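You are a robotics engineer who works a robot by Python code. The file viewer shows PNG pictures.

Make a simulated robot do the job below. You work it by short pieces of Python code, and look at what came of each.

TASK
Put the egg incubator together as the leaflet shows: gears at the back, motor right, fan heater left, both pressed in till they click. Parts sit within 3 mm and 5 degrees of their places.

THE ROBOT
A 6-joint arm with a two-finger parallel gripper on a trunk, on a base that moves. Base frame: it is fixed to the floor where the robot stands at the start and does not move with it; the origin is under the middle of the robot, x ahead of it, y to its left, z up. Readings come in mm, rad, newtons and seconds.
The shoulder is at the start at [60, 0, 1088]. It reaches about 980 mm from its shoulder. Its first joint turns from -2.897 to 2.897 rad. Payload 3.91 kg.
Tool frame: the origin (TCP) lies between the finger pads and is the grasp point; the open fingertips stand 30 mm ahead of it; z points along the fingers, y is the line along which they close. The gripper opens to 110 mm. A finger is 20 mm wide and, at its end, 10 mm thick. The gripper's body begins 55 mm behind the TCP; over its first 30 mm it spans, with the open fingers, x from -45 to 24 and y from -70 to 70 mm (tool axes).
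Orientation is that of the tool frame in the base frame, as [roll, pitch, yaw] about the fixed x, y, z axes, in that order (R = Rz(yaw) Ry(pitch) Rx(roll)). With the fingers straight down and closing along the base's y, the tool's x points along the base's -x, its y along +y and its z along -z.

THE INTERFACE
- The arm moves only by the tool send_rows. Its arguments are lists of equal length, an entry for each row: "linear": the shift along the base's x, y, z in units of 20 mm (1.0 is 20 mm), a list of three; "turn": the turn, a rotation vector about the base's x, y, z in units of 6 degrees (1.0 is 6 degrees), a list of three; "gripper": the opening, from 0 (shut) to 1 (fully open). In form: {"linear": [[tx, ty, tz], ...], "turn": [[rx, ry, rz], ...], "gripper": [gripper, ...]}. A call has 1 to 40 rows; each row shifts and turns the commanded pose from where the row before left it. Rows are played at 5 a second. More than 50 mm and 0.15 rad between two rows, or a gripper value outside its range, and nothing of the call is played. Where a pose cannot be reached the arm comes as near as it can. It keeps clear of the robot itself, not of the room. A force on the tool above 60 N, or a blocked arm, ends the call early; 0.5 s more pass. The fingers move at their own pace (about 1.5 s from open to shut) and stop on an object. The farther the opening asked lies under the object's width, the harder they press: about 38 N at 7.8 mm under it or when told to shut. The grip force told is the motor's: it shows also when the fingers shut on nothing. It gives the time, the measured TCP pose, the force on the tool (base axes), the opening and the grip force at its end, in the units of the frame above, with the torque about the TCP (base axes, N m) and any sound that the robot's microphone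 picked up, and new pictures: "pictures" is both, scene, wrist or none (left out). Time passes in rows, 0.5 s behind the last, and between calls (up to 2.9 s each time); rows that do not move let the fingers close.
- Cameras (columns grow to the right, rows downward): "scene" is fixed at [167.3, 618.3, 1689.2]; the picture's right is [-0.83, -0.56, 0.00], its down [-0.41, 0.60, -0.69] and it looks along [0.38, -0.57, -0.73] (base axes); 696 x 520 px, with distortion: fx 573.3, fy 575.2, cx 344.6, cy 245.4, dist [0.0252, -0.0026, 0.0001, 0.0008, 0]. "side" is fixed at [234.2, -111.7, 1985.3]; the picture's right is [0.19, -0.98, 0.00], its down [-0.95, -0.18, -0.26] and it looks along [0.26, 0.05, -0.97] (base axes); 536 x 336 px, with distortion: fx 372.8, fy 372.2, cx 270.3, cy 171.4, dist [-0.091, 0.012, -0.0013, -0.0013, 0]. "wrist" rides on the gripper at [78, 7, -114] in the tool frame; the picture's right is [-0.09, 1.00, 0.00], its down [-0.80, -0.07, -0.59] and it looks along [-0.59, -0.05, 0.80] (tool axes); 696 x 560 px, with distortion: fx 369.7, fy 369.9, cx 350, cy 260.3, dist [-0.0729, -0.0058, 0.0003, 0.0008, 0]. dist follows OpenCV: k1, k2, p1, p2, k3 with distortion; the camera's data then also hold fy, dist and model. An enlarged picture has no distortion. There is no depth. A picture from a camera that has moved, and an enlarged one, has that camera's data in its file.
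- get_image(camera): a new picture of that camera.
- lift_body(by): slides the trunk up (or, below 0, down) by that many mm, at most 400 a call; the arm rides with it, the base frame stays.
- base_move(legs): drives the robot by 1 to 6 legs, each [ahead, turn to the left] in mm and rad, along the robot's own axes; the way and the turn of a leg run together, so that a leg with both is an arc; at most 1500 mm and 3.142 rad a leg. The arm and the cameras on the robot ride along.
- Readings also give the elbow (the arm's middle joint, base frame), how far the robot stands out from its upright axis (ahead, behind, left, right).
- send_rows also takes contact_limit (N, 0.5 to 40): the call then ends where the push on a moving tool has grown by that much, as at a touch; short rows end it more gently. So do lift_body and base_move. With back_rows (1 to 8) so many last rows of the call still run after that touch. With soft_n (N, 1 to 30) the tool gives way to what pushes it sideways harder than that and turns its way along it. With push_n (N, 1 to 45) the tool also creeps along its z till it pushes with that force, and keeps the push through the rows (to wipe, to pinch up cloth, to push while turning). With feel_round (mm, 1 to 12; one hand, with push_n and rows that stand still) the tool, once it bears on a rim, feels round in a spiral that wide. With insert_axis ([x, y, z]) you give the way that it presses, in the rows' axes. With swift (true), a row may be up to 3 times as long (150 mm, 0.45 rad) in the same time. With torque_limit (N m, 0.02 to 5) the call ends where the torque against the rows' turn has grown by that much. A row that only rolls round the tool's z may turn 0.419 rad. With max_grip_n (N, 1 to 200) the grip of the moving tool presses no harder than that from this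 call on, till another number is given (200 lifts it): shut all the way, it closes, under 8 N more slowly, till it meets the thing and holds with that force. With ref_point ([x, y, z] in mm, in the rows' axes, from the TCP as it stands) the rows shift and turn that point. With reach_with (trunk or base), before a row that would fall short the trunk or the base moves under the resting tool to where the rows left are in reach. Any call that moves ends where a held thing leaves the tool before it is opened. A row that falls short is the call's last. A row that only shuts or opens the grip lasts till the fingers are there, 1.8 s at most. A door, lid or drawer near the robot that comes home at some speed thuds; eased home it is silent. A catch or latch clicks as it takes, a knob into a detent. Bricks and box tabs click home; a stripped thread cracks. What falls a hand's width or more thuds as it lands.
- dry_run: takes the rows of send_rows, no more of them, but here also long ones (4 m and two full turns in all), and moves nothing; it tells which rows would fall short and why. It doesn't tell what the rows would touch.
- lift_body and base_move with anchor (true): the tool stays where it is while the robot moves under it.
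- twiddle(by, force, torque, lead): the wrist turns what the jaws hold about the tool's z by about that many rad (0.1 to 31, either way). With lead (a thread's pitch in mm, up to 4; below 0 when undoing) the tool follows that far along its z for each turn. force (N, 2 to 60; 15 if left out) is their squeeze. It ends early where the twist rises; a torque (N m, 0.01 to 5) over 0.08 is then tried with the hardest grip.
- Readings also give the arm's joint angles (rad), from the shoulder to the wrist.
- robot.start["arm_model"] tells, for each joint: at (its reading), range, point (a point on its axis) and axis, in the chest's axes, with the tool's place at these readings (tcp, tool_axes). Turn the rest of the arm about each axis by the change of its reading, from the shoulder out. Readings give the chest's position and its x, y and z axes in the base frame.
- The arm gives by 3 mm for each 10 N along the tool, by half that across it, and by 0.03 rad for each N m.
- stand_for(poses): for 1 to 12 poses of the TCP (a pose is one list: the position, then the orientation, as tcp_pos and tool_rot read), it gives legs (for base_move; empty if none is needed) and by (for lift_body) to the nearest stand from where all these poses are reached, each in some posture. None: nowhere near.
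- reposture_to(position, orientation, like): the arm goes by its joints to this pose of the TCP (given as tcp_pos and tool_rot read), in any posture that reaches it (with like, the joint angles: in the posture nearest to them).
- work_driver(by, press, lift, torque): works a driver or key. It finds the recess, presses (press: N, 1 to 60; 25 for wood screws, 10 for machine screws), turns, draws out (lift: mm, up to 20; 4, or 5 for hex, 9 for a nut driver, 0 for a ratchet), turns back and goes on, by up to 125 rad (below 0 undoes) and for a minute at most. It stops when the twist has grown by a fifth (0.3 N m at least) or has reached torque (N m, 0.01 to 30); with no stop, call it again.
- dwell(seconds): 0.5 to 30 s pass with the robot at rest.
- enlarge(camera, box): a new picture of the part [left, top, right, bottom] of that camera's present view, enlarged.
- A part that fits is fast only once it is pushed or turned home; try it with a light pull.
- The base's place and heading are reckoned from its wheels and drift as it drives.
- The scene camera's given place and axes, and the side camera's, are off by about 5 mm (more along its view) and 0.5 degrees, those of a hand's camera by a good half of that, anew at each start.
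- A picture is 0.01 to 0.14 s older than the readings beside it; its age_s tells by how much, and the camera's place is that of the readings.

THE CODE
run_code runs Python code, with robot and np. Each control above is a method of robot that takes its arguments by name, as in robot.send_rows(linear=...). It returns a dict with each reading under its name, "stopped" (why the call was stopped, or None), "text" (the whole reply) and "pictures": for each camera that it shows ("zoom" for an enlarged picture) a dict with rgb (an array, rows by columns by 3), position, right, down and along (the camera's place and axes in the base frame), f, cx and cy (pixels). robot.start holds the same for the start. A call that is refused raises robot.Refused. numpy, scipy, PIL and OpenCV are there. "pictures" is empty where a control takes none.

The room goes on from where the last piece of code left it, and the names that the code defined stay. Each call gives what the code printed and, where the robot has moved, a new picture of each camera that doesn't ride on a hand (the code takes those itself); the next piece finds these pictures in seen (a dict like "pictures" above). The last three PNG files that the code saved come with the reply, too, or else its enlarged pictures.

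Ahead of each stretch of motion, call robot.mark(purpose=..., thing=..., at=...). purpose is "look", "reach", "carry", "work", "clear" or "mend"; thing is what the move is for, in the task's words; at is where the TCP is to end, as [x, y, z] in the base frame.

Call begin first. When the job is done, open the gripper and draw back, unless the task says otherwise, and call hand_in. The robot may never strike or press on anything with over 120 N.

Request:
begin()

```text
The code runs in /workdir/runs/start0.
t: 0.0
tcp_pos: [302.9, -305.4, 1123.4]
tool_rot: [3.141, 0.001, 3.141]
wrist_force: [0.7, -0.6, 0.8]
ft_torque: [0.0, 0.0, -0.03]
gripper_width: 110.0
finger_force: 0.1
joint angles: [0.901, 0.037, 0.0, 2.073, 0.0, 1.031, -0.899]
elbow: [94.0, -41.0, 1483.6]
trunk travel left (down, up): [-513.0, 97.0]
robot x, y, heading: [1.5, -1.0, -0.001]
stands out: [359.0, 260.0, 263.0, 375.0]
chest position: [0.2, 0.3, 1087.7]
chest axes: [[1.0, 0.0001, 0.0], [-0.0001, 1.0, 0.0], [0.0, 0.0, 1.0]]
at 0 s; pictures: scene, side
```

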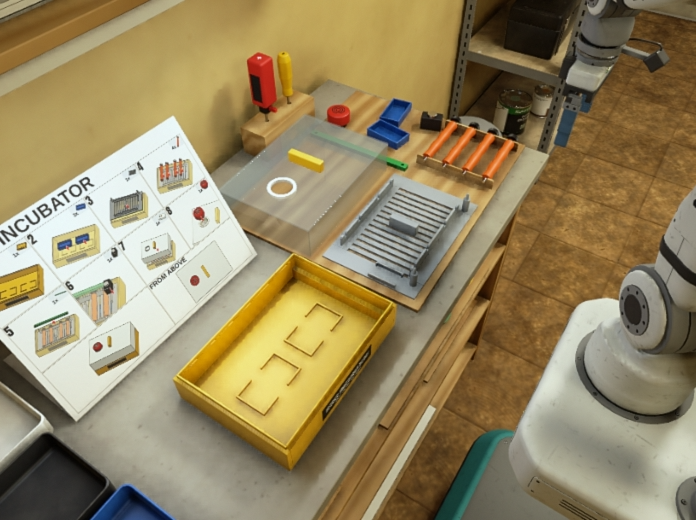

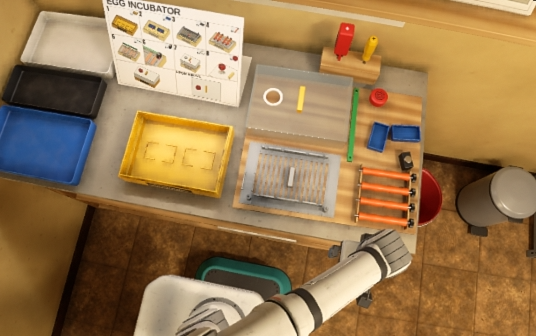

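```python
from PIL import Image
import cv2
print(robot.start.keys())
print(robot.start['arm_model'])
print(robot.start['text'])
def save(im,name):
    Image.fromarray(im['rgb'] if isinstance(im,dict) else im).save(name)
def zoom(cam,box,name=None):
    r=robot.enlarge(camera=cam,box=box)
    p=r['pictures']['zoom']
    if name: save(p,name)
    return p
p=zoom('side',[95,0,255,110],'a.png'); print({k:v for k,v in p.items() if k!='rgb'},p['rgb'].shape)
p=zoom('scene',[0,110,270,420],'b.png');print(p['rgb'].shape)
```

```text
dict_keys(['stopped', 'text', 't', 'tcp_pos', 'tool_rot', 'wrist_force', 'ft_torque', 'gripper_width', 'finger_force', 'joint angles', 'elbow', 'trunk travel left (down, up)', 'robot x, y, heading', 'stands out', 'chest position', 'chest axes', 'pictures', 'arm_model'])
{'at': [0.89972, 0.03735, 0.0, 2.07345, 0.0, 1.03062, -0.89972], 'range': [[-2.86234, 2.86234], [-1.46608, 2.05949], [0.0, 0.0], [0.03491, 2.56563], [-2.86234, 2.86234], [-2.00713, 2.00713], [-3.00197, 3.00197]], 'point': [[60.0, 0.0, -159.8], [60.0, 0.0, 0.2], [62.8, -3.5, 120.1], [92.7, -41.3, 398.5], [168.0, -136.0, 370.0], [302.2, -305.0, 240.6], [302.2, -305.0, 170.6]], 'axis': [[0.0, 0.0, -1.0], [0.7832, 0.6218, 0.0], [0.0, 0.0, 0.0], [0.7832, 0.6218, 0.0], [0.5333, -0.6717, -0.5142], [0.7831, 0.6218, 0.0], [0.0, -0.0001, -1.0]], 'slides': [False, False, False, False, False, False, False], 'tcp': [302.2, -305.1, 35.6], 'tool_axes': [[-1.0, 0.0, 0.0], [0.0, 1.0, -0.0001], [0.0, -0.0001, -1.0]]}
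t: 0.0
tcp_pos: [302.9, -305.4, 1123.4]
tool_rot: [3.141, 0.001, 3.141]
wrist_force: [0.7, -0.6, 0.8]
ft_torque: [0.0, 0.0, -0.03]
gripper_width: 110.0
finger_force: 0.1
joint angles: [0.901, 0.037, 0.0, 2.073, 0.0, 1.031, -0.899]
elbow: [94.0, -41.0, 1483.6]
trunk travel left (down, up): [-513.0, 97.0]
robot x, y, heading: [1.5, -1.0, -0.001]
stands out: [359.0, 260.0, 263.0, 375.0]
chest position: [0.2, 0.3, 1087.7]
chest axes: [[1.0, 0.0001, 0.0], [-0.0001, 1.0, 0.0], [0.0, 0.0, 1.0]]
{'position': array([ 234.2, -111.7, 1985.3]), 'right': array([ 0.1907, -0.9817,  0.    ]), 'down': array([-0.9476, -0.1841, -0.2611]), 'along': array([ 0.2563,  0.0498, -0.9653]), 'f': 1062.0, 'cx': 548.8, 'cy': 507.2, 'age_s': 0.068} (332, 536, 3)
(517, 696, 3)
at 0 s; pictures: a.png, b.png
```

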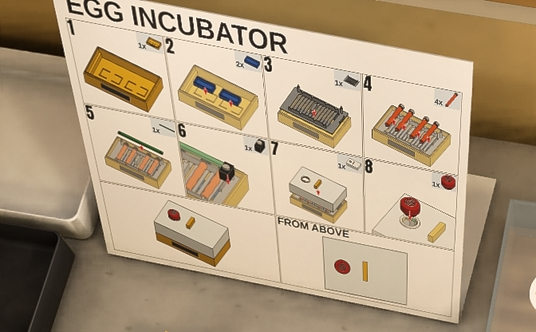

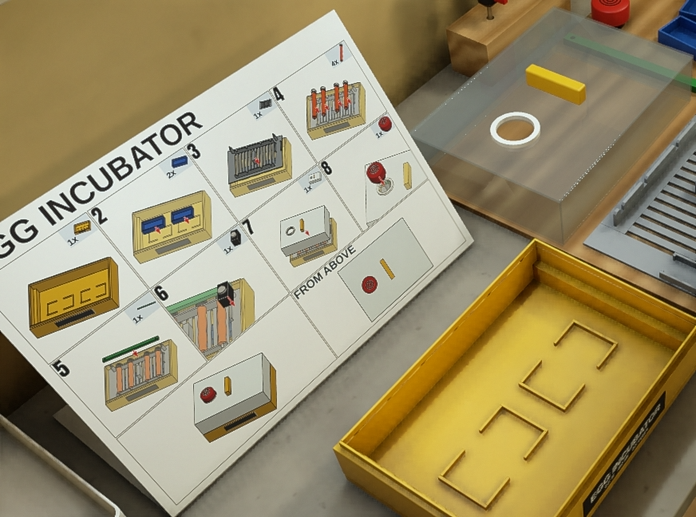

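```python
def zs(cam,c,w,name=None):
    W,H=(696,520) if cam=='scene' else ((536,336) if cam=='side' else (696,560))
    h=w*H/W
    return zoom(cam,[max(0,c[0]-w/2),max(0,c[1]-h/2),min(W,c[0]+w/2),min(H,c[1]+h/2)],name)
zs('scene',(70,245),110,'a.png');zs('scene',(130,203),90,'b.png');zs('scene',(175,168),90,'c.png');
```

```text
at 0 s; pictures: a.png, b.png, c.png
```

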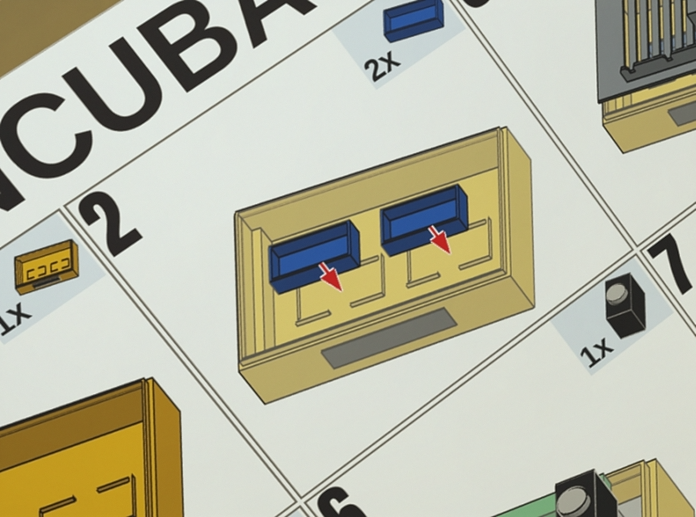

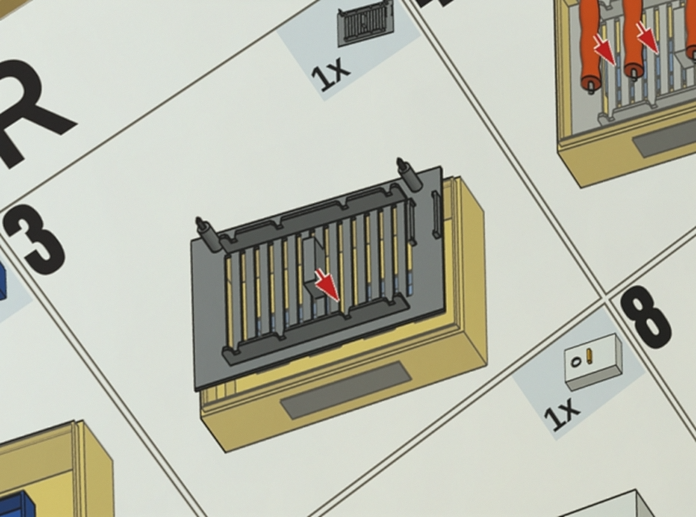

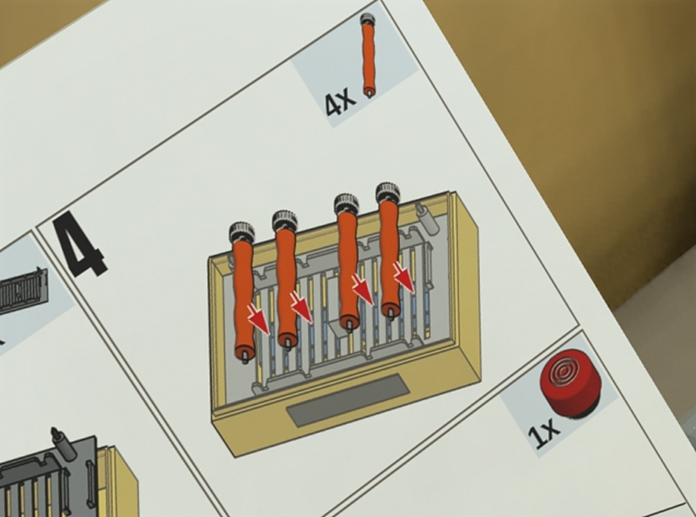

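```python
zs('scene',(55,330),90,'a.png');zs('scene',(98,300),80,'b.png');zs('scene',(180,230),120,'c.png');
```

```text
at 0 s; pictures: a.png, b.png, c.png
```

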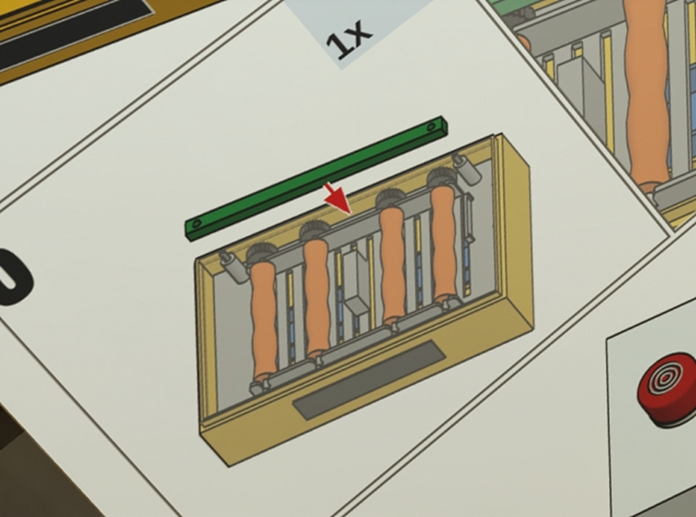

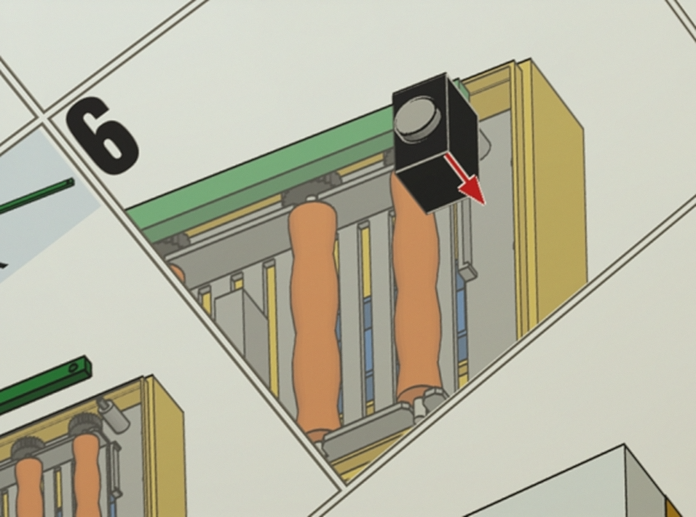

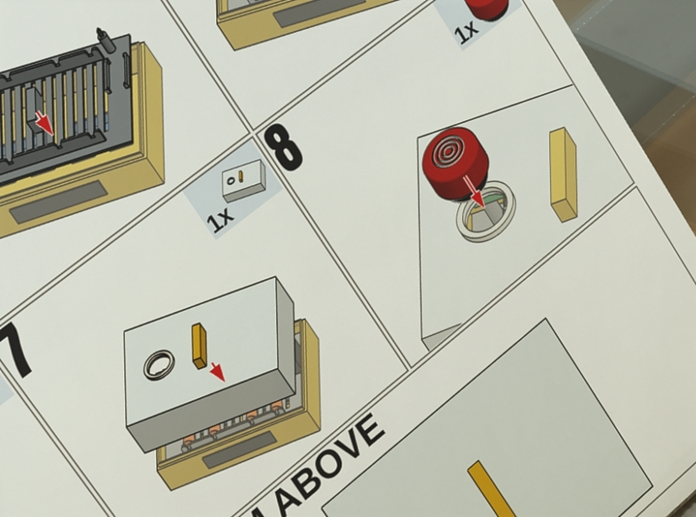

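```python
zs('scene',(400,235),190,'a.png');zs('scene',(465,150),130,'b.png');zs('scene',(380,130),140,'c.png');
```

```text
at 0 s; pictures: a.png, b.png, c.png
```

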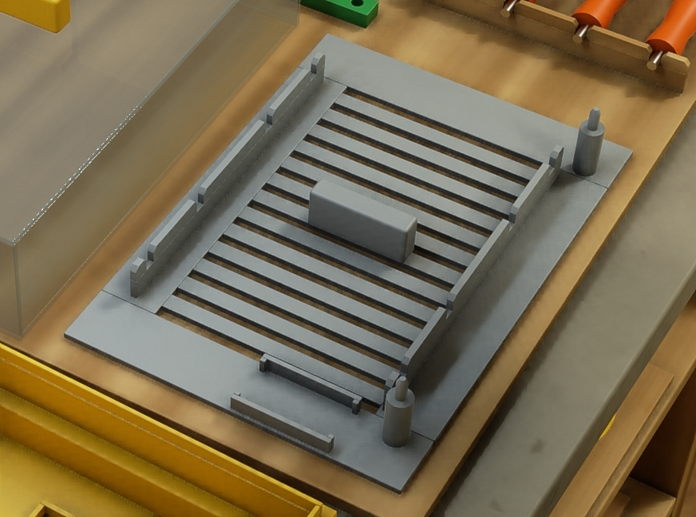

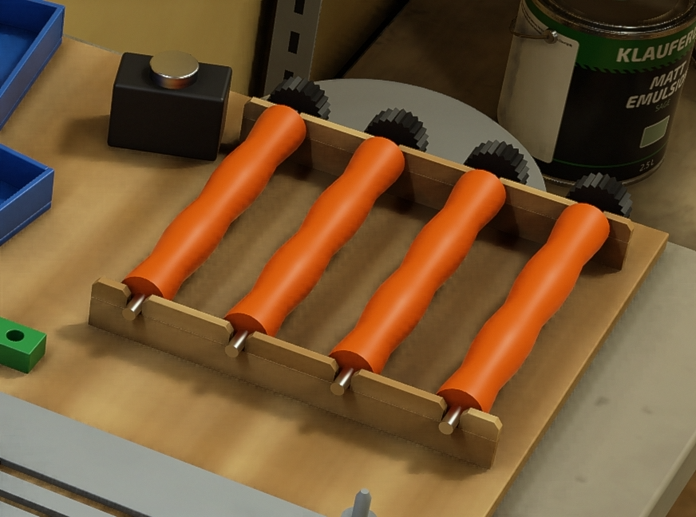

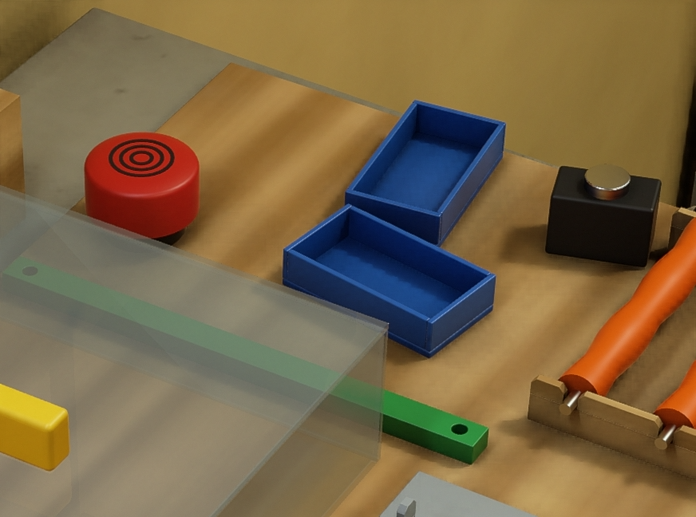

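```python
zs('side',(290,180),130,'a.png');zs('side',(388,190),130,'b.png');zs('side',(385,125),130,'c.png');
```

```text
at 0 s; pictures: a.png, b.png, c.png
```

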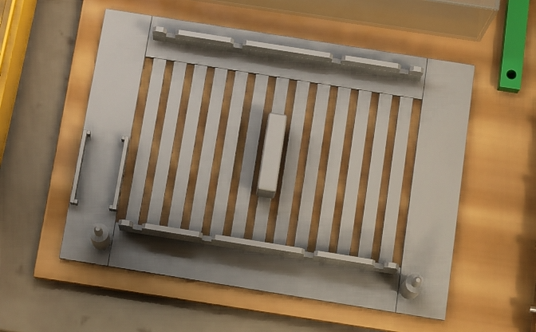

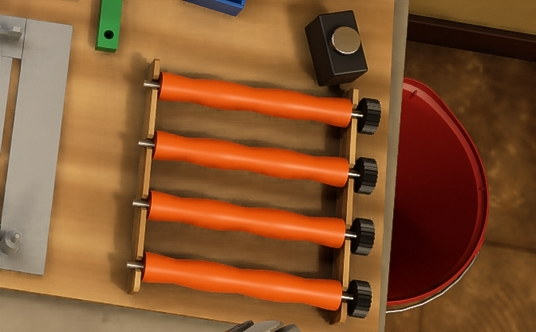

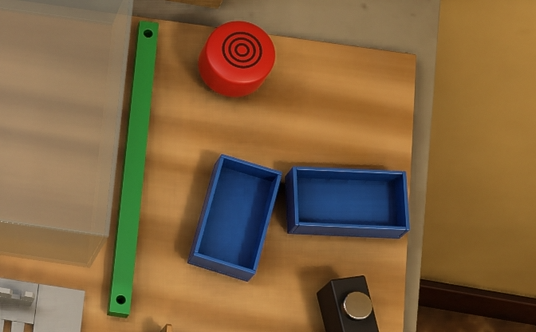

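```python
zs('side',(178,155),150,'a.png');zs('scene',(285,360),300,'b.png');zs('side',(300,105),140,'c.png');
```

```text
at 0 s; pictures: a.png, b.png, c.png
```

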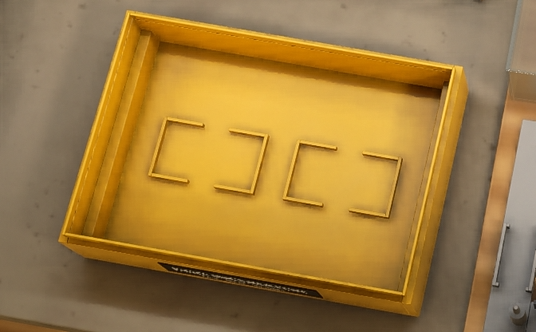

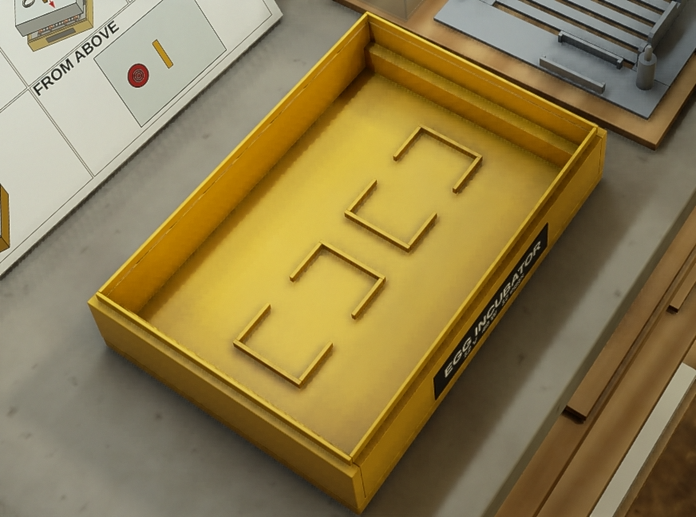

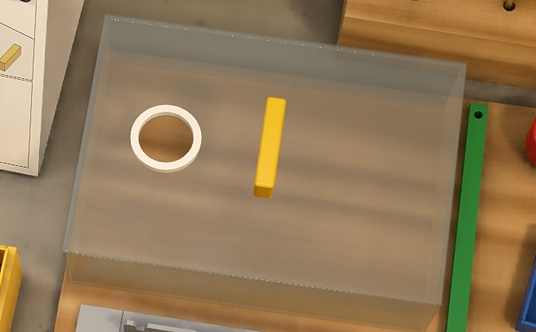

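```python
from scipy.spatial.transform import Rotation as Rot
from scipy.optimize import least_squares
np.set_printoptions(precision=2,suppress=True,linewidth=150)
w=robot.get_image(camera='wrist')
print(w.keys()); wp=w['pictures']['wrist']; print({k:v for k,v in wp.items() if k!='rgb'})
save(wp,'a.png')
CAM={c:robot.get_image(camera=c)['pictures'][c] for c in ['scene','side']}
print({k:v for k,v in CAM['scene'].items() if k!='rgb'})
def Rc(p): return np.array([p['right'],p['down'],p['along']],float)
def Kc(p): return np.array([[p['f'],0,p['cx']],[0,p.get('fy',p['f']),p['cy']],[0,0,1.]])
def proj(p,X):
    X=np.atleast_2d(np.array(X,float)); Y=(X-p['position'])@Rc(p).T
    if 'dist' in p:
        uv,_=cv2.projectPoints(Y,np.zeros(3),np.zeros(3),Kc(p),np.array(p['dist'],float)); return uv[:,0]
    return np.c_[p['f']*Y[:,0]/Y[:,2]+p['cx'],p.get('fy',p['f'])*Y[:,1]/Y[:,2]+p['cy']]
def ray(p,uv):
    if 'dist' in p:
        n=cv2.undistortPoints(np.array([[uv]],float),Kc(p),np.array(p['dist'],float))[0,0]
    else: n=[(uv[0]-p['cx'])/p['f'],(uv[1]-p['cy'])/p.get('fy',p['f'])]
    d=Rc(p).T@np.array([n[0],n[1],1.]); return np.array(p['position'],float),d/np.linalg.norm(d)
def tri(*rs):
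    A=np.zeros((3,3));b=np.zeros(3)
    for o,d in rs:
        M=np.eye(3)-np.outer(d,d);A+=M;b+=M@o
    X=np.linalg.solve(A,b); return X,[round(float(np.linalg.norm(np.cross(X-o,d))),2) for o,d in rs]
def onz(p,uv,z):
    o,d=ray(p,uv); return o+d*(z-o[2])/d[2]
pa=zs('side',(178,155),150);pb=zs('scene',(285,360),300)
for a,b in [((165,118),(235,343)),((149,176),(301,385)),((268,134),(320,242)),((251,192),(385,279)),((299,141),(346,212)),((284,199),(409,248)),((402,157),(419,126)),((388,216),(482,157)),((128,12),(97,293)),((461,66),(365,13)),((63,235),(354,461)),((406,294),(597,126))]:
    print(tri(ray(pa,a),ray(pb,b)))
zs('scene',(600,80),200,'b.png');zs('side',(370,265),140,'c.png');
```

```text
dict_keys(['stopped', 'text', 'taken', 'pictures'])
{'position': array([ 224.9, -296.8, 1236.1]), 'right': array([0.09, 1.  , 0.  ]), 'down': array([ 0.8 , -0.07,  0.6 ]), 'along': array([ 0.59, -0.05, -0.8 ]), 'f': 369.7, 'cx': 350.0, 'cy': 260.3, 'fy': 369.9, 'dist': array([-0.07, -0.01,  0.  ,  0.  ,  0.  ]), 'model': 'radial', 'age_s': 0.031}
{'position': array([ 167.3,  618.3, 1689.2]), 'right': array([-0.83, -0.56,  0.  ]), 'down': array([-0.41,  0.6 , -0.69]), 'along': array([ 0.38, -0.57, -0.73]), 'f': 573.3, 'cx': 344.6, 'cy': 245.4, 'fy': 575.2, 'dist': array([ 0.03, -0.  ,  0.  ,  0.  ,  0.  ]), 'model': 'radial', 'age_s': 0.069}
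(array([551.75, 344.63, 883.97]), [1.77, 1.77])
(array([495.97, 343.46, 883.99]), [1.78, 1.78])
(array([555.66, 250.04, 881.2 ]), [1.91, 1.91])
(array([498.5 , 249.76, 884.29]), [1.43, 1.43])
(array([554.62, 220.49, 882.93]), [2.49, 2.49])
(array([498.94, 219.77, 883.41]), [2.35, 2.35])
(array([558.21, 126.23, 880.44]), [2.4, 2.4])
(array([501.12, 125.13, 883.08]), [2.08, 2.08])
(array([626.88, 384.  , 932.42]), [1.02, 1.02])
(array([638.2 ,  85.36, 922.54]), [2.33, 2.33])
(array([419.95, 379.99, 932.54]), [1.37, 1.37])
(array([427.71,  84.78, 929.85]), [2.96, 2.96])
at 0 s; pictures: a.png, b.png, c.png
```

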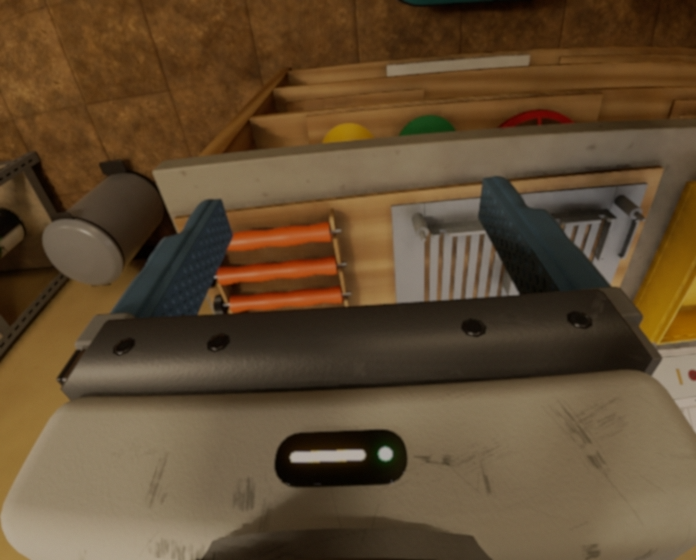

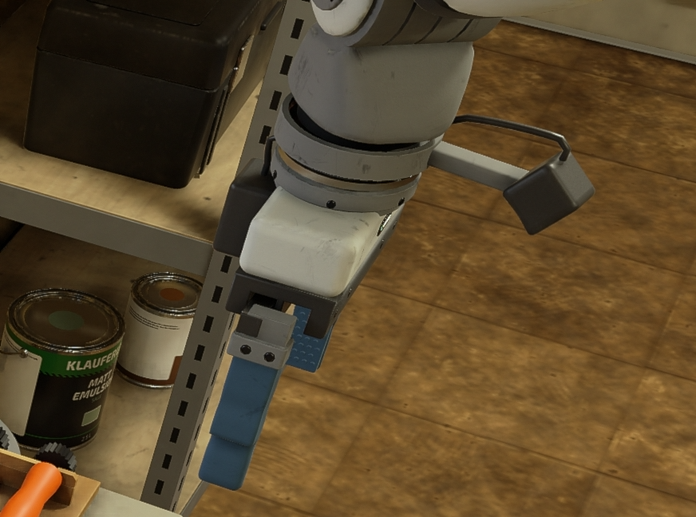

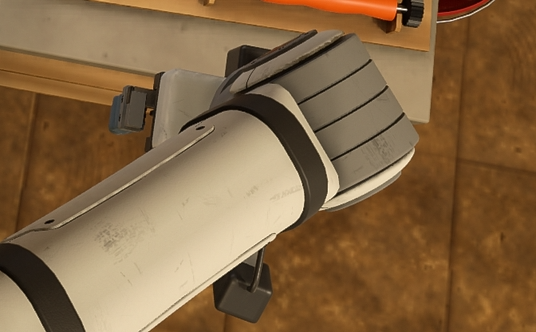

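```python
import time
SZ={'scene':(696,520),'side':(536,336),'wrist':(696,560)}
F0={'scene':573.3,'side':372.8,'wrist':369.7}
def mosaic(cam,box,k=6):
    W,H=SZ[cam]; w=W/k; h=H/k
    nx=max(1,int(np.ceil((box[2]-box[0]-w)/(w*0.8)))+1); ny=max(1,int(np.ceil((box[3]-box[1]-h)/(h*0.8)))+1)
    tiles=[]
    for x in np.linspace(box[0],max(box[0],box[2]-w),nx):
        for y in np.linspace(box[1],max(box[1],box[3]-h),ny):
            x=min(max(x,0),W-w);y=min(max(y,0),H-h)
            tiles.append(zoom(cam,[x,y,x+w,y+h]))
    f=F0[cam]*k
    ext=np.array([[(-t['cx'])/t['f'],(-t['cy'])/t['f'],(t['rgb'].shape[1]-1-t['cx'])/t['f'],(t['rgb'].shape[0]-1-t['cy'])/t['f']] for t in tiles])
    cx=-np.floor(ext[:,0].min()*f);cy=-np.floor(ext[:,1].min()*f)
    Wm=int(ext[:,2].max()*f+cx)+1;Hm=int(ext[:,3].max()*f+cy)+1
    acc=np.zeros((Hm,Wm,3),np.float32);wt=np.zeros((Hm,Wm),np.float32)
    for t in tiles:
        s=f/t['f'];hh,ww=t['rgb'].shape[:2]
        ox=cx-s*t['cx'];oy=cy-s*t['cy']
        x0=max(0,int(ox));y0=max(0,int(oy));x1=min(Wm,int(ox+s*ww)+2);y1=min(Hm,int(oy+s*hh)+2)
        M=np.array([[s,0,ox-x0],[0,s,oy-y0]])
        wi=np.outer(np.minimum(np.arange(hh),np.arange(hh)[::-1]).clip(1,40)-1,np.minimum(np.arange(ww),np.arange(ww)[::-1]).clip(1,40)-1).astype(np.float32)
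        a=cv2.warpAffine(t['rgb'].astype(np.float32),M,(x1-x0,y1-y0),flags=cv2.INTER_CUBIC,borderMode=cv2.BORDER_REPLICATE)
        b=cv2.warpAffine(wi,M,(x1-x0,y1-y0))
        acc[y0:y1,x0:x1]+=a*b[...,None];wt[y0:y1,x0:x1]+=b
    rgb=(acc/np.maximum(wt,1e-6)[...,None]).clip(0,255).astype(np.uint8)
    t=tiles[0]
    return dict(rgb=rgb,position=t['position'],right=t['right'],down=t['down'],along=t['along'],f=f,cx=cx,cy=cy,cam=cam)
t0=time.time()
M={}
M['sc0']=mosaic('scene',[160,40,620,480]);print(time.time()-t0)
M['si0']=mosaic('side',[110,50,440,280]);print(time.time()-t0)
M['w0']=mosaic('wrist',[130,120,696,350],k=4);print(time.time()-t0)
for k in M: print(k,M[k]['rgb'].shape)
for k,n in zip(M,'abc'): 
    im=M[k]['rgb']; s=1200/im.shape[1]; print(s); save(cv2.resize(im,None,fx=s,fy=s,interpolation=cv2.INTER_AREA),n+'.png')
```

```text
25.48601245880127
34.871034383773804
41.49085021018982
sc0 (2622, 2752, 3)
si0 (1424, 2046, 3)
w0 (1065, 2454, 3)
0.436046511627907
0.5865102639296188
0.4889975550122249
at 0 s; pictures: a.png, b.png, c.png
```

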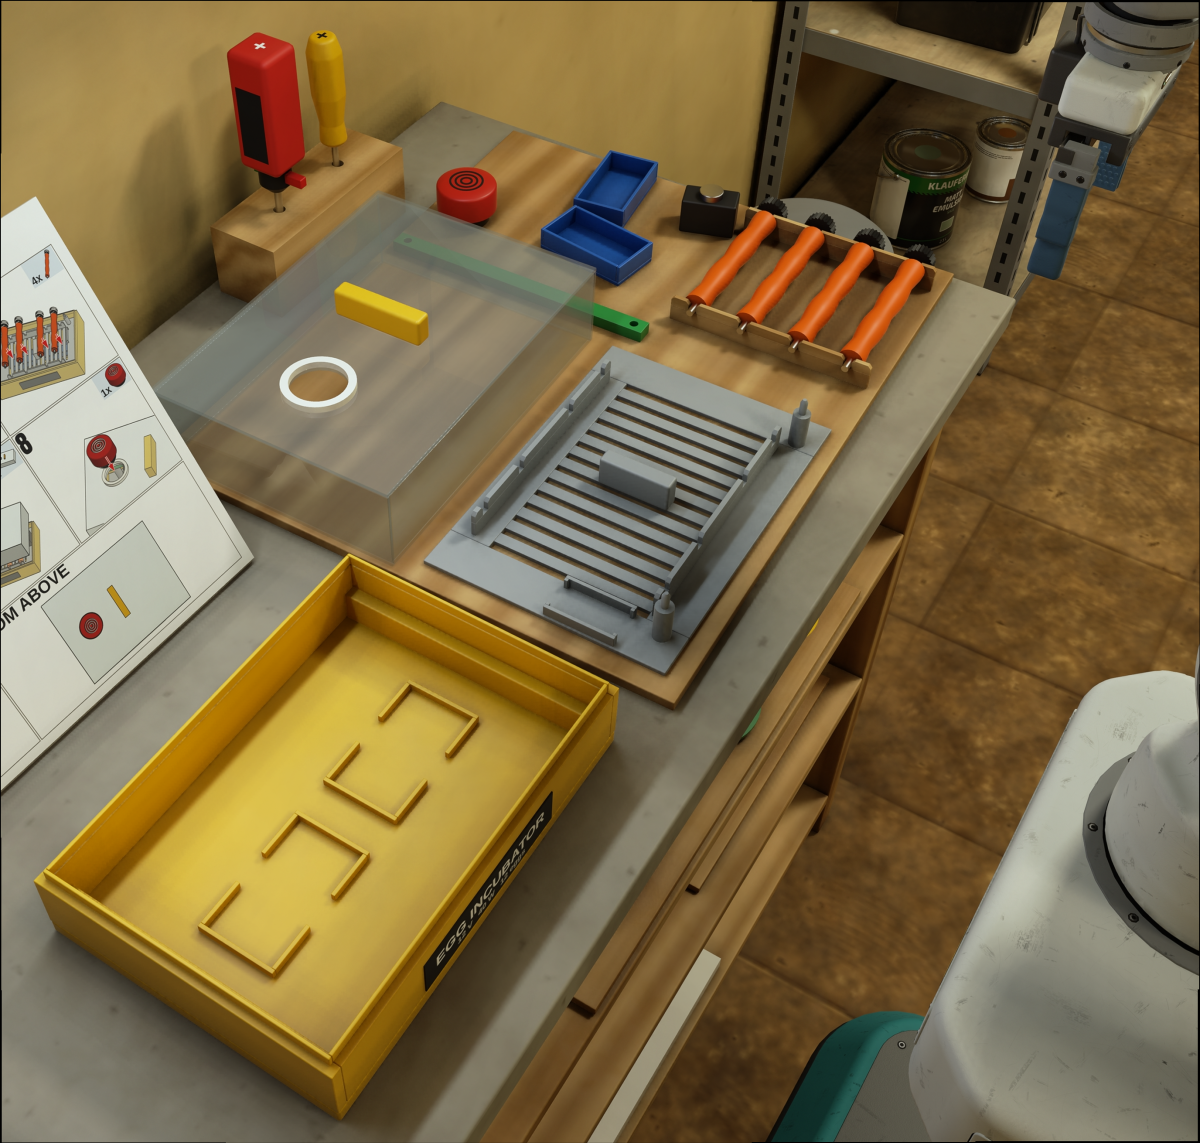

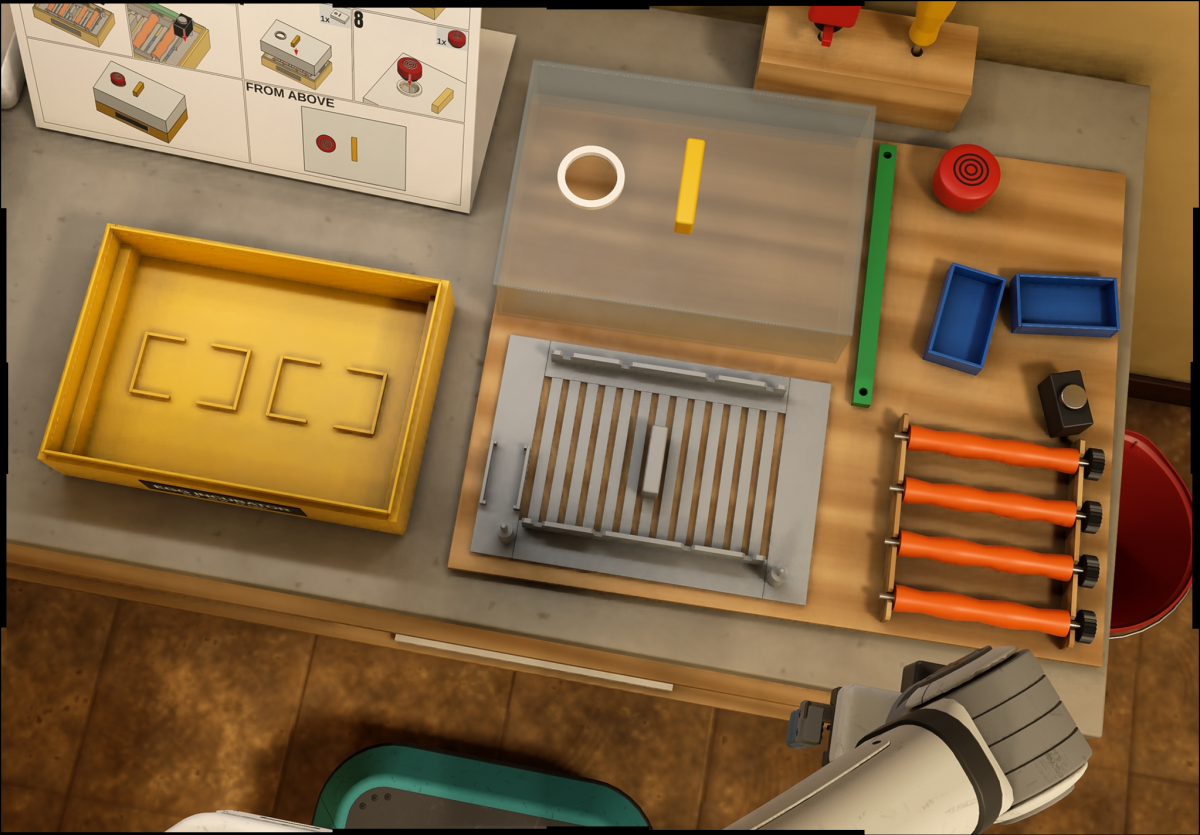

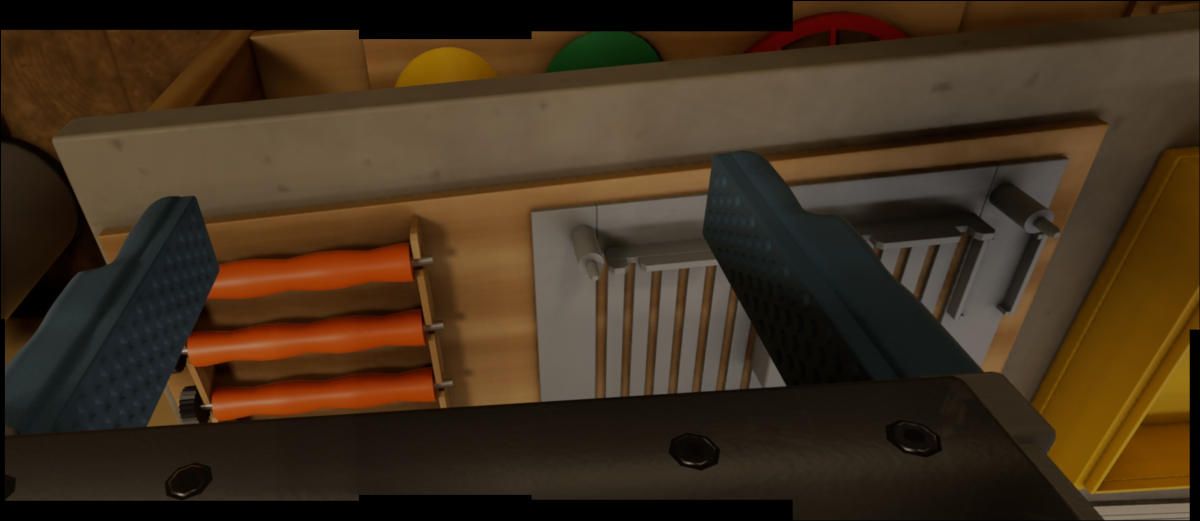

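```python
SHEET={}
def sheet(items,name,half=30,k=4,cols=5,gain=1.0):
    # items: (label,key,(u,v))
    n=len(items);S=2*half*k;rows=(n+cols-1)//cols
    out=np.zeros((rows*S,cols*S,3),np.uint8);rec=[]
    for i,(lab,key,uv) in enumerate(items):
        im=M[key]['rgb']
        A=np.array([[k,0,S/2-k*uv[0]],[0,k,S/2-k*uv[1]]],float)
        c=cv2.warpAffine(im,A,(S,S),flags=cv2.INTER_CUBIC).astype(float)
        hi=np.percentile(c,99.5);lo=np.percentile(c,0.5)*0.7;c=((c-lo)/(hi-lo+1)*245).clip(0,255).astype(np.uint8).copy()
        m=S//2
        for d in [(1,0),(-1,0),(0,1),(0,-1)]:
            cv2.line(c,(m+d[0]*5,m+d[1]*5),(m+d[0]*14,m+d[1]*14),(255,0,255),1)
        cv2.putText(c,lab+' '+key,(3,14),0,0.45,(0,255,255),1);cv2.rectangle(c,(0,0),(S-1,S-1),(255,255,255),1)
        x,y=(i%cols)*S,(i//cols)*S;out[y:y+S,x:x+S]=c;rec.append((lab,key,np.array(uv,float),x+m,y+m,k))
    SHEET[name]=rec;save(out,name+'.png')
OBS={}
def take(name,clicks):
    for (lab,key,uv,x,y,k),c in zip(SHEET[name],clicks):
        if c is None: OBS.pop((lab,key),None);continue
        OBS[(lab,key)]=uv+(np.array(c,float)-[x,y])/k
sc={'heat':(466,180),'hole1':(634,323),'hole2':(408,240),'mcap':(712,191),'gNR':(831,431),'gNL':(665,672),'gFL':(425,560),'gFR':(612,347),'pinR':(804,402),'pinL':(666,594),'bNL':(676,703),'bNR':(954,273),'tNR':(1015,298),'s4':(691,312),'s3':(742,329),'s2':(793,347),'s1':(846,367),'f1':(199,927),'f2':(275,974),'f3':(298,813),'f4':(370,854),'f5':(323,779),'f6':(397,821),'f7':(410,682),'f8':(479,717)}
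si={'heat':(971,170),'hole1':(863,392),'hole2':(887,155),'mcap':(1074,397),'gNR':(806,603),'gNL':(471,551),'gFL':(511,335),'gFR':(831,384),'pinR':(783,568),'pinL':(503,524),'bNL':(448,568),'bNR':(1102,666),'tNR':(1101,737),'s4':(895,435),'s3':(890,488),'s2':(885,541),'s1':(879,596),'f1':(145,331),'f2':(129,392),'f3':(252,348),'f4':(237,409),'f5':(281,355),'f6':(266,416),'f7':(389,372),'f8':(374,435)}
ww={'gNR':(531,212),'gNL':(1067,159),'pinR':(594,277),'pinL':(1055,233),'bNL':(1108,124),'bNR':(100,236),'tNR':(53,138),'s1':(432,260),'s2':(442,325),'s3':(452,384)}
sheet([(l,'sc0',(np.array(v)+.5)/0.436046-.5) for l,v in sc.items()],'a')
sheet([(l,'si0',(np.array(v)+.5)/0.58651-.5) for l,v in si.items()],'b',half=24,k=5)
sheet([(l,'w0',(np.array(v)+.5)/0.488997-.5) for l,v in ww.items()],'c')
```

```text
at 0 s; pictures: a.png, b.png, c.png
```

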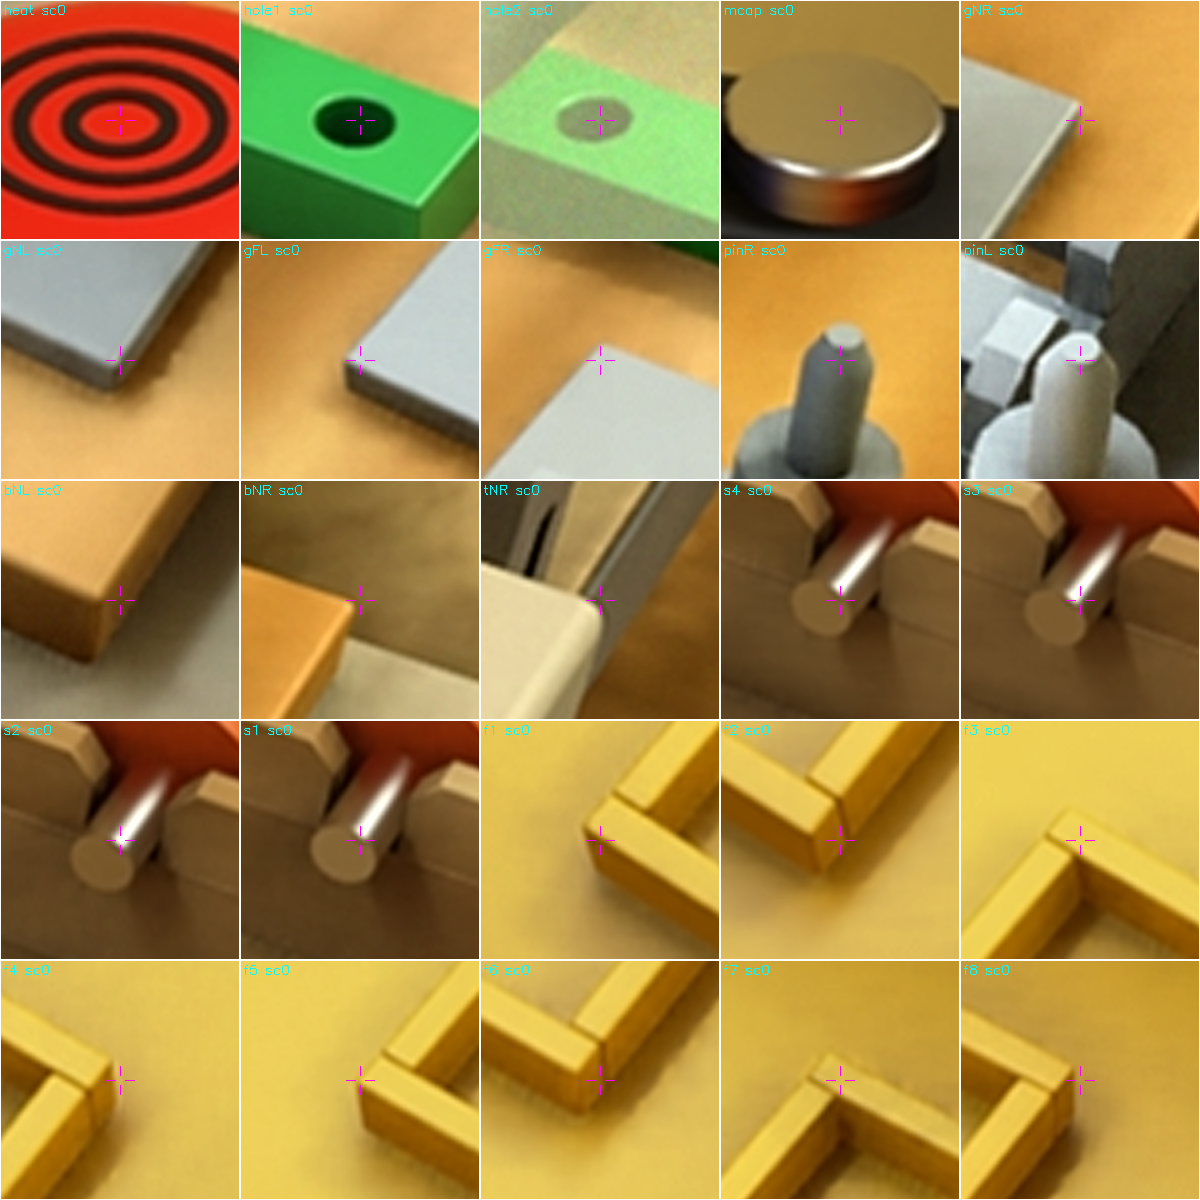

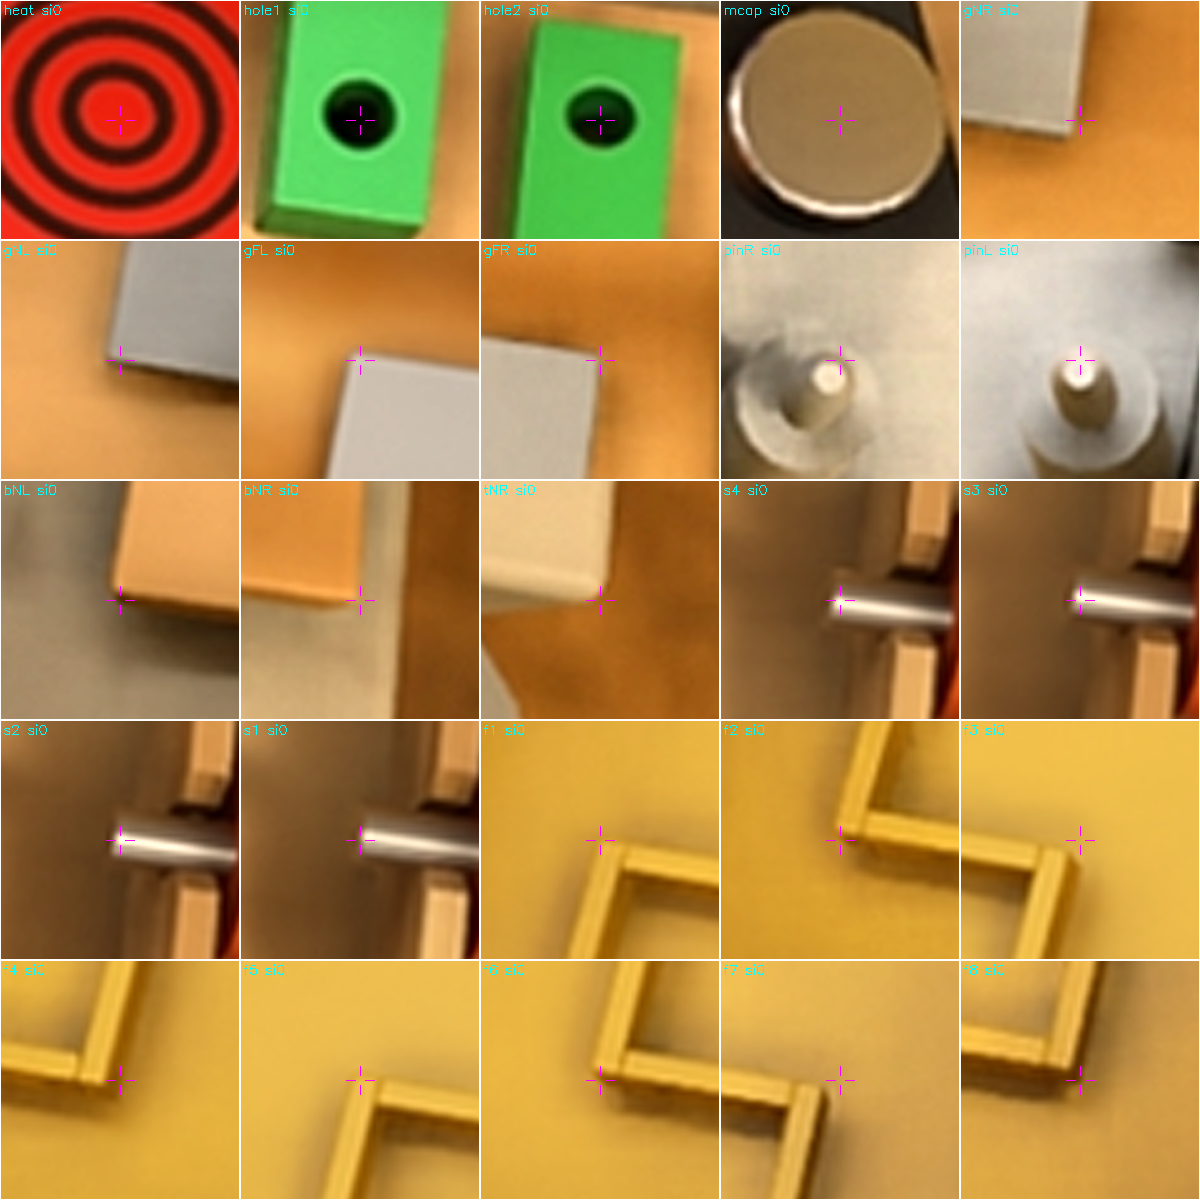

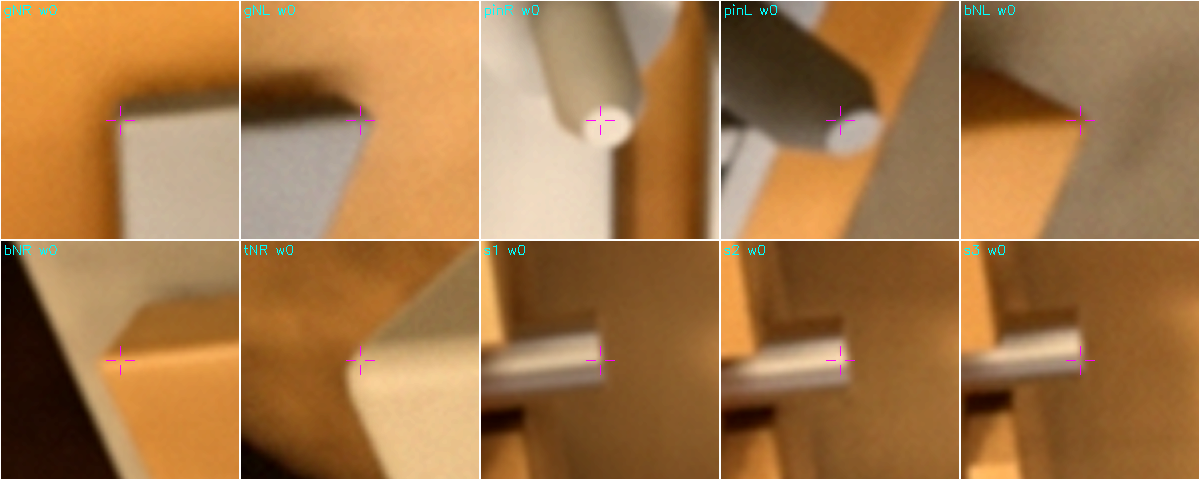

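```python
take('a',[(120,122),(355,122),(595,119),(834,112),(1081,104),(113,368),(344,360),(602,344),(843,335),(1080,347),(96,601),(354,603),None,(823,607),(1056,617),(102,862),(343,854),(583,826),(816,838),(1069,808),(113,1063),(359,1083),(579,1073),(826,1053),(1074,1069)])
take('b',[(118,114),(360,115),(601,116),(839,112),(1073,132),(109,356),(351,351),(601,355),(828,377),(1079,373),(113,592),(358,598),None,(832,603),(1073,600),(114,841),(362,838),(602,842),(838,829),(1068,851),(103,1083),(356,1076),(595,1071),(820,1086),(1070,1068)])
take('c',[(118,117),(373,118),(606,125),(853,133),(1087,119),(101,360),None,(602,357),(846,359),(1081,351)])
POSE={}  # key -> (tcp,R)
def Rof(rpy): return Rot.from_euler('xyz',rpy).as_matrix()
POSE['w0']=(np.array(robot.start['tcp_pos']),Rof(robot.start['tool_rot']))
CORR={'scene':np.zeros(6),'side':np.zeros(6),'wrist':np.zeros(6)}
PCORR={}
def cam(key,corr=None,pc=None):
    p=M[key] if isinstance(key,str) else key
    c=(corr or CORR)[p['cam']].copy()
    pc=PCORR if pc is None else pc
    if isinstance(key,str) and key in pc: c=c+pc[key]
    R=Rc(p);u,_,vt=np.linalg.svd(R);R=u@vt
    R2=Rot.from_rotvec(np.radians(c[3:])).as_matrix()@R
    q=dict(p);q['position']=np.array(p['position'])+R.T@c[:3];q['right'],q['down'],q['along']=R2
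    return q
LEVEL=[['gNR','gNL','gFL','gFR'],['pinR','pinL'],['bNL','bNR'],['hole1','hole2'],['s1','s2','s3','s4'],['f%d'%i for i in range(1,9)]]
PT={}
EXTRA=[]
def bundle(verbose=True):
    labs=sorted({l for l,k in OBS if sum(1 for a,b in OBS if a==l)>=2})
    keys=sorted({k for l,k in OBS});wk=[k for k in keys if M[k]['cam']=='wrist']
    X0=[tri(*[ray(cam(k),uv) for (a,k),uv in OBS.items() if a==l])[0] for l in labs]
    def un(x):
        c={'scene':x[:6],'side':x[6:12],'wrist':x[12:18]};pc={k:x[18+6*i:24+6*i] for i,k in enumerate(wk)}
        return c,pc,dict(zip(labs,x[18+6*len(wk):].reshape(-1,3)))
    def res(x,show=False):
        c,pc,P=un(x);r=[]
        for n in ['scene','side']: r+=list(c[n]/[4,4,7,.4,.4,.4])
        r+=list(c['wrist']/[2.2,2.2,4,.25,.25,.25])
        for k in wk: r+=list(pc[k]/[.4,.4,.4,.06,.06,.06])
        for k in keys:
            q=cam(k,c,pc);ls=[l for l in labs if (l,k) in OBS]
            if not ls: continue
            e=proj(q,[P[l] for l in ls])-np.array([OBS[(l,k)] for l in ls])
            if show: print(k,{l:tuple(np.round(v,1).tolist()) for l,v in zip(ls,e) if np.abs(v).max()>1.0},'rms',round(float(np.sqrt((e**2).mean())),2))
            r+=list(e.ravel()/(1.2 if k in wk else 0.5))
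        for g in LEVEL:
            z=np.array([P[l][2] for l in g if l in P])
            if len(z)>1: r+=list((z-z.mean())/0.15)
        for fn in EXTRA: r+=list(fn(c,pc,P))
        return np.array(r)
    x0=np.r_[CORR['scene'],CORR['side'],CORR['wrist'],np.zeros(6*len(wk)),np.ravel(X0)]
    s=least_squares(res,x0,loss='soft_l1',f_scale=2)
    c,pc,P=un(s.x);CORR.update(c);PCORR.clear();PCORR.update(pc);PT.update(P)
    sd=np.sqrt(np.diag(np.linalg.inv(s.jac.T@s.jac)))
    res(s.x,True);print(CORR,PCORR);print('sd',sd[:18])
    if verbose:
        for l,d in zip(labs,sd[18+6*len(wk):].reshape(-1,3)): print(l,P[l],d)
bundle()
```

```text
sc0 {} rms 0.14
si0 {} rms 0.34
w0 {'gNR': (0.3, 1.7), 's1': (-0.6, -1.4), 's3': (0.0, -1.4)} rms 0.73
{'scene': array([ 2.48,  0.7 , -4.06,  0.34, -0.05, -0.49]), 'side': array([ 0.77, -2.73,  3.09,  0.17,  0.06, -0.23]), 'wrist': array([ 0.12, -0.06,  0.05, -0.26,  0.03,  0.11])} {'w0': array([ 0.  , -0.  ,  0.  , -0.01,  0.  ,  0.01])}
sd [3.26 2.77 5.07 0.07 0.13 0.14 2.39 3.01 4.38 0.16 0.11 0.17 2.01 1.94 3.19 0.21 0.15 0.15]
bNL [398.62  38.2  866.37] [2.74 2.33 3.96]
bNR [ 419.01 -521.15  866.38] [3.21 3.06 3.97]
f1 [554.72 347.38 875.83] [3.37 3.66 3.92]
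f2 [497.56 346.69 875.75] [3.18 3.6  3.93]
f3 [555.59 250.53 875.81] [3.29 3.24 3.92]
f4 [498.7  250.04 875.78] [3.1  3.17 3.92]
f5 [555.77 223.24 875.78] [3.27 3.13 3.92]
f6 [498.95 222.58 875.77] [3.08 3.06 3.92]
f7 [556.87 126.52 875.81] [3.22 2.79 3.92]
f8 [499.91 125.89 875.79] [3.03 2.71 3.92]
gFL [614.66  27.21 870.32] [3.42 2.58 3.93]
gFR [ 622.21 -262.35  870.33] [3.56 2.46 3.94]
gNL [415.29  21.7  870.32] [2.77 2.31 3.93]
gNR [ 422.94 -268.02  870.29] [2.9  2.22 3.93]
heat [ 832.26 -352.34  907.86] [4.56 2.96 3.88]
hole1 [ 617.71 -289.92  877.56] [3.55 2.48 3.96]
hole2 [ 849.35 -281.45  877.57] [4.61 2.88 3.96]
mcap [ 637.2  -463.17  906.56] [3.8  2.98 3.87]
pinL [433.79  -6.56 915.8 ] [2.78 2.24 3.75]
pinR [ 440.04 -238.66  915.81] [2.89 2.16 3.74]
s1 [ 440.15 -325.84  884.51] [2.99 2.35 3.89]
s2 [ 487.12 -324.09  884.5 ] [3.12 2.39 3.89]
s3 [ 534.02 -322.28  884.51] [3.28 2.44 3.89]
s4 [ 580.97 -320.51  884.5 ] [3.44 2.5  3.89]
at 0 s; pictures: none, as the robot has not moved
```

```python
def crop(key,X,half,k=1,name=None,asp=1.0,gamma=1.0):
    q=cam(key);uv=proj(q,X)[0];W=int(2*half*k);H=int(W*asp)
    A=np.array([[k,0,W/2-k*uv[0]],[0,k,H/2-k*uv[1]]],float)
    c=cv2.warpAffine(q['rgb'],A,(W,H),flags=cv2.INTER_CUBIC)
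    if gamma!=1: c=(255*(c/255.)**gamma).astype(np.uint8)
    p=dict(M[key]);p.update(rgb=c,f=q['f']*k,cx=k*q['cx']+A[0,2],cy=k*q['cy']+A[1,2],src=key,A=A)
    if name: save(c,name+'.png');V[name]=p
    return p
V={}
def src(p,uv): return (np.array(uv,float)-p['A'][:,2])/p['A'][0,0]
def vr(p,uv):
    p=V[p] if isinstance(p,str) else p
    return ray(cam(p['src']),src(p,uv))
def vz(p,uv,z):
    o,d=vr(p,uv);return o+d*(z-o[2])/d[2]
def obs(p,**kw):
    p=V[p] if isinstance(p,str) else p
    for l,uv in kw.items(): OBS[(l,p['src'])]=src(p,uv)
def pt(l):
    X,e=tri(*[ray(cam(k),uv) for (a,k),uv in OBS.items() if a==l]);PT[l]=X;return X,e
crop('sc0',[710,-410,880],260,2.4,'a',0.7,0.7);crop('si0',[690,-420,880],200,3,'b',0.85,0.7);
```

```text
at 0 s; pictures: a.png, b.png
```

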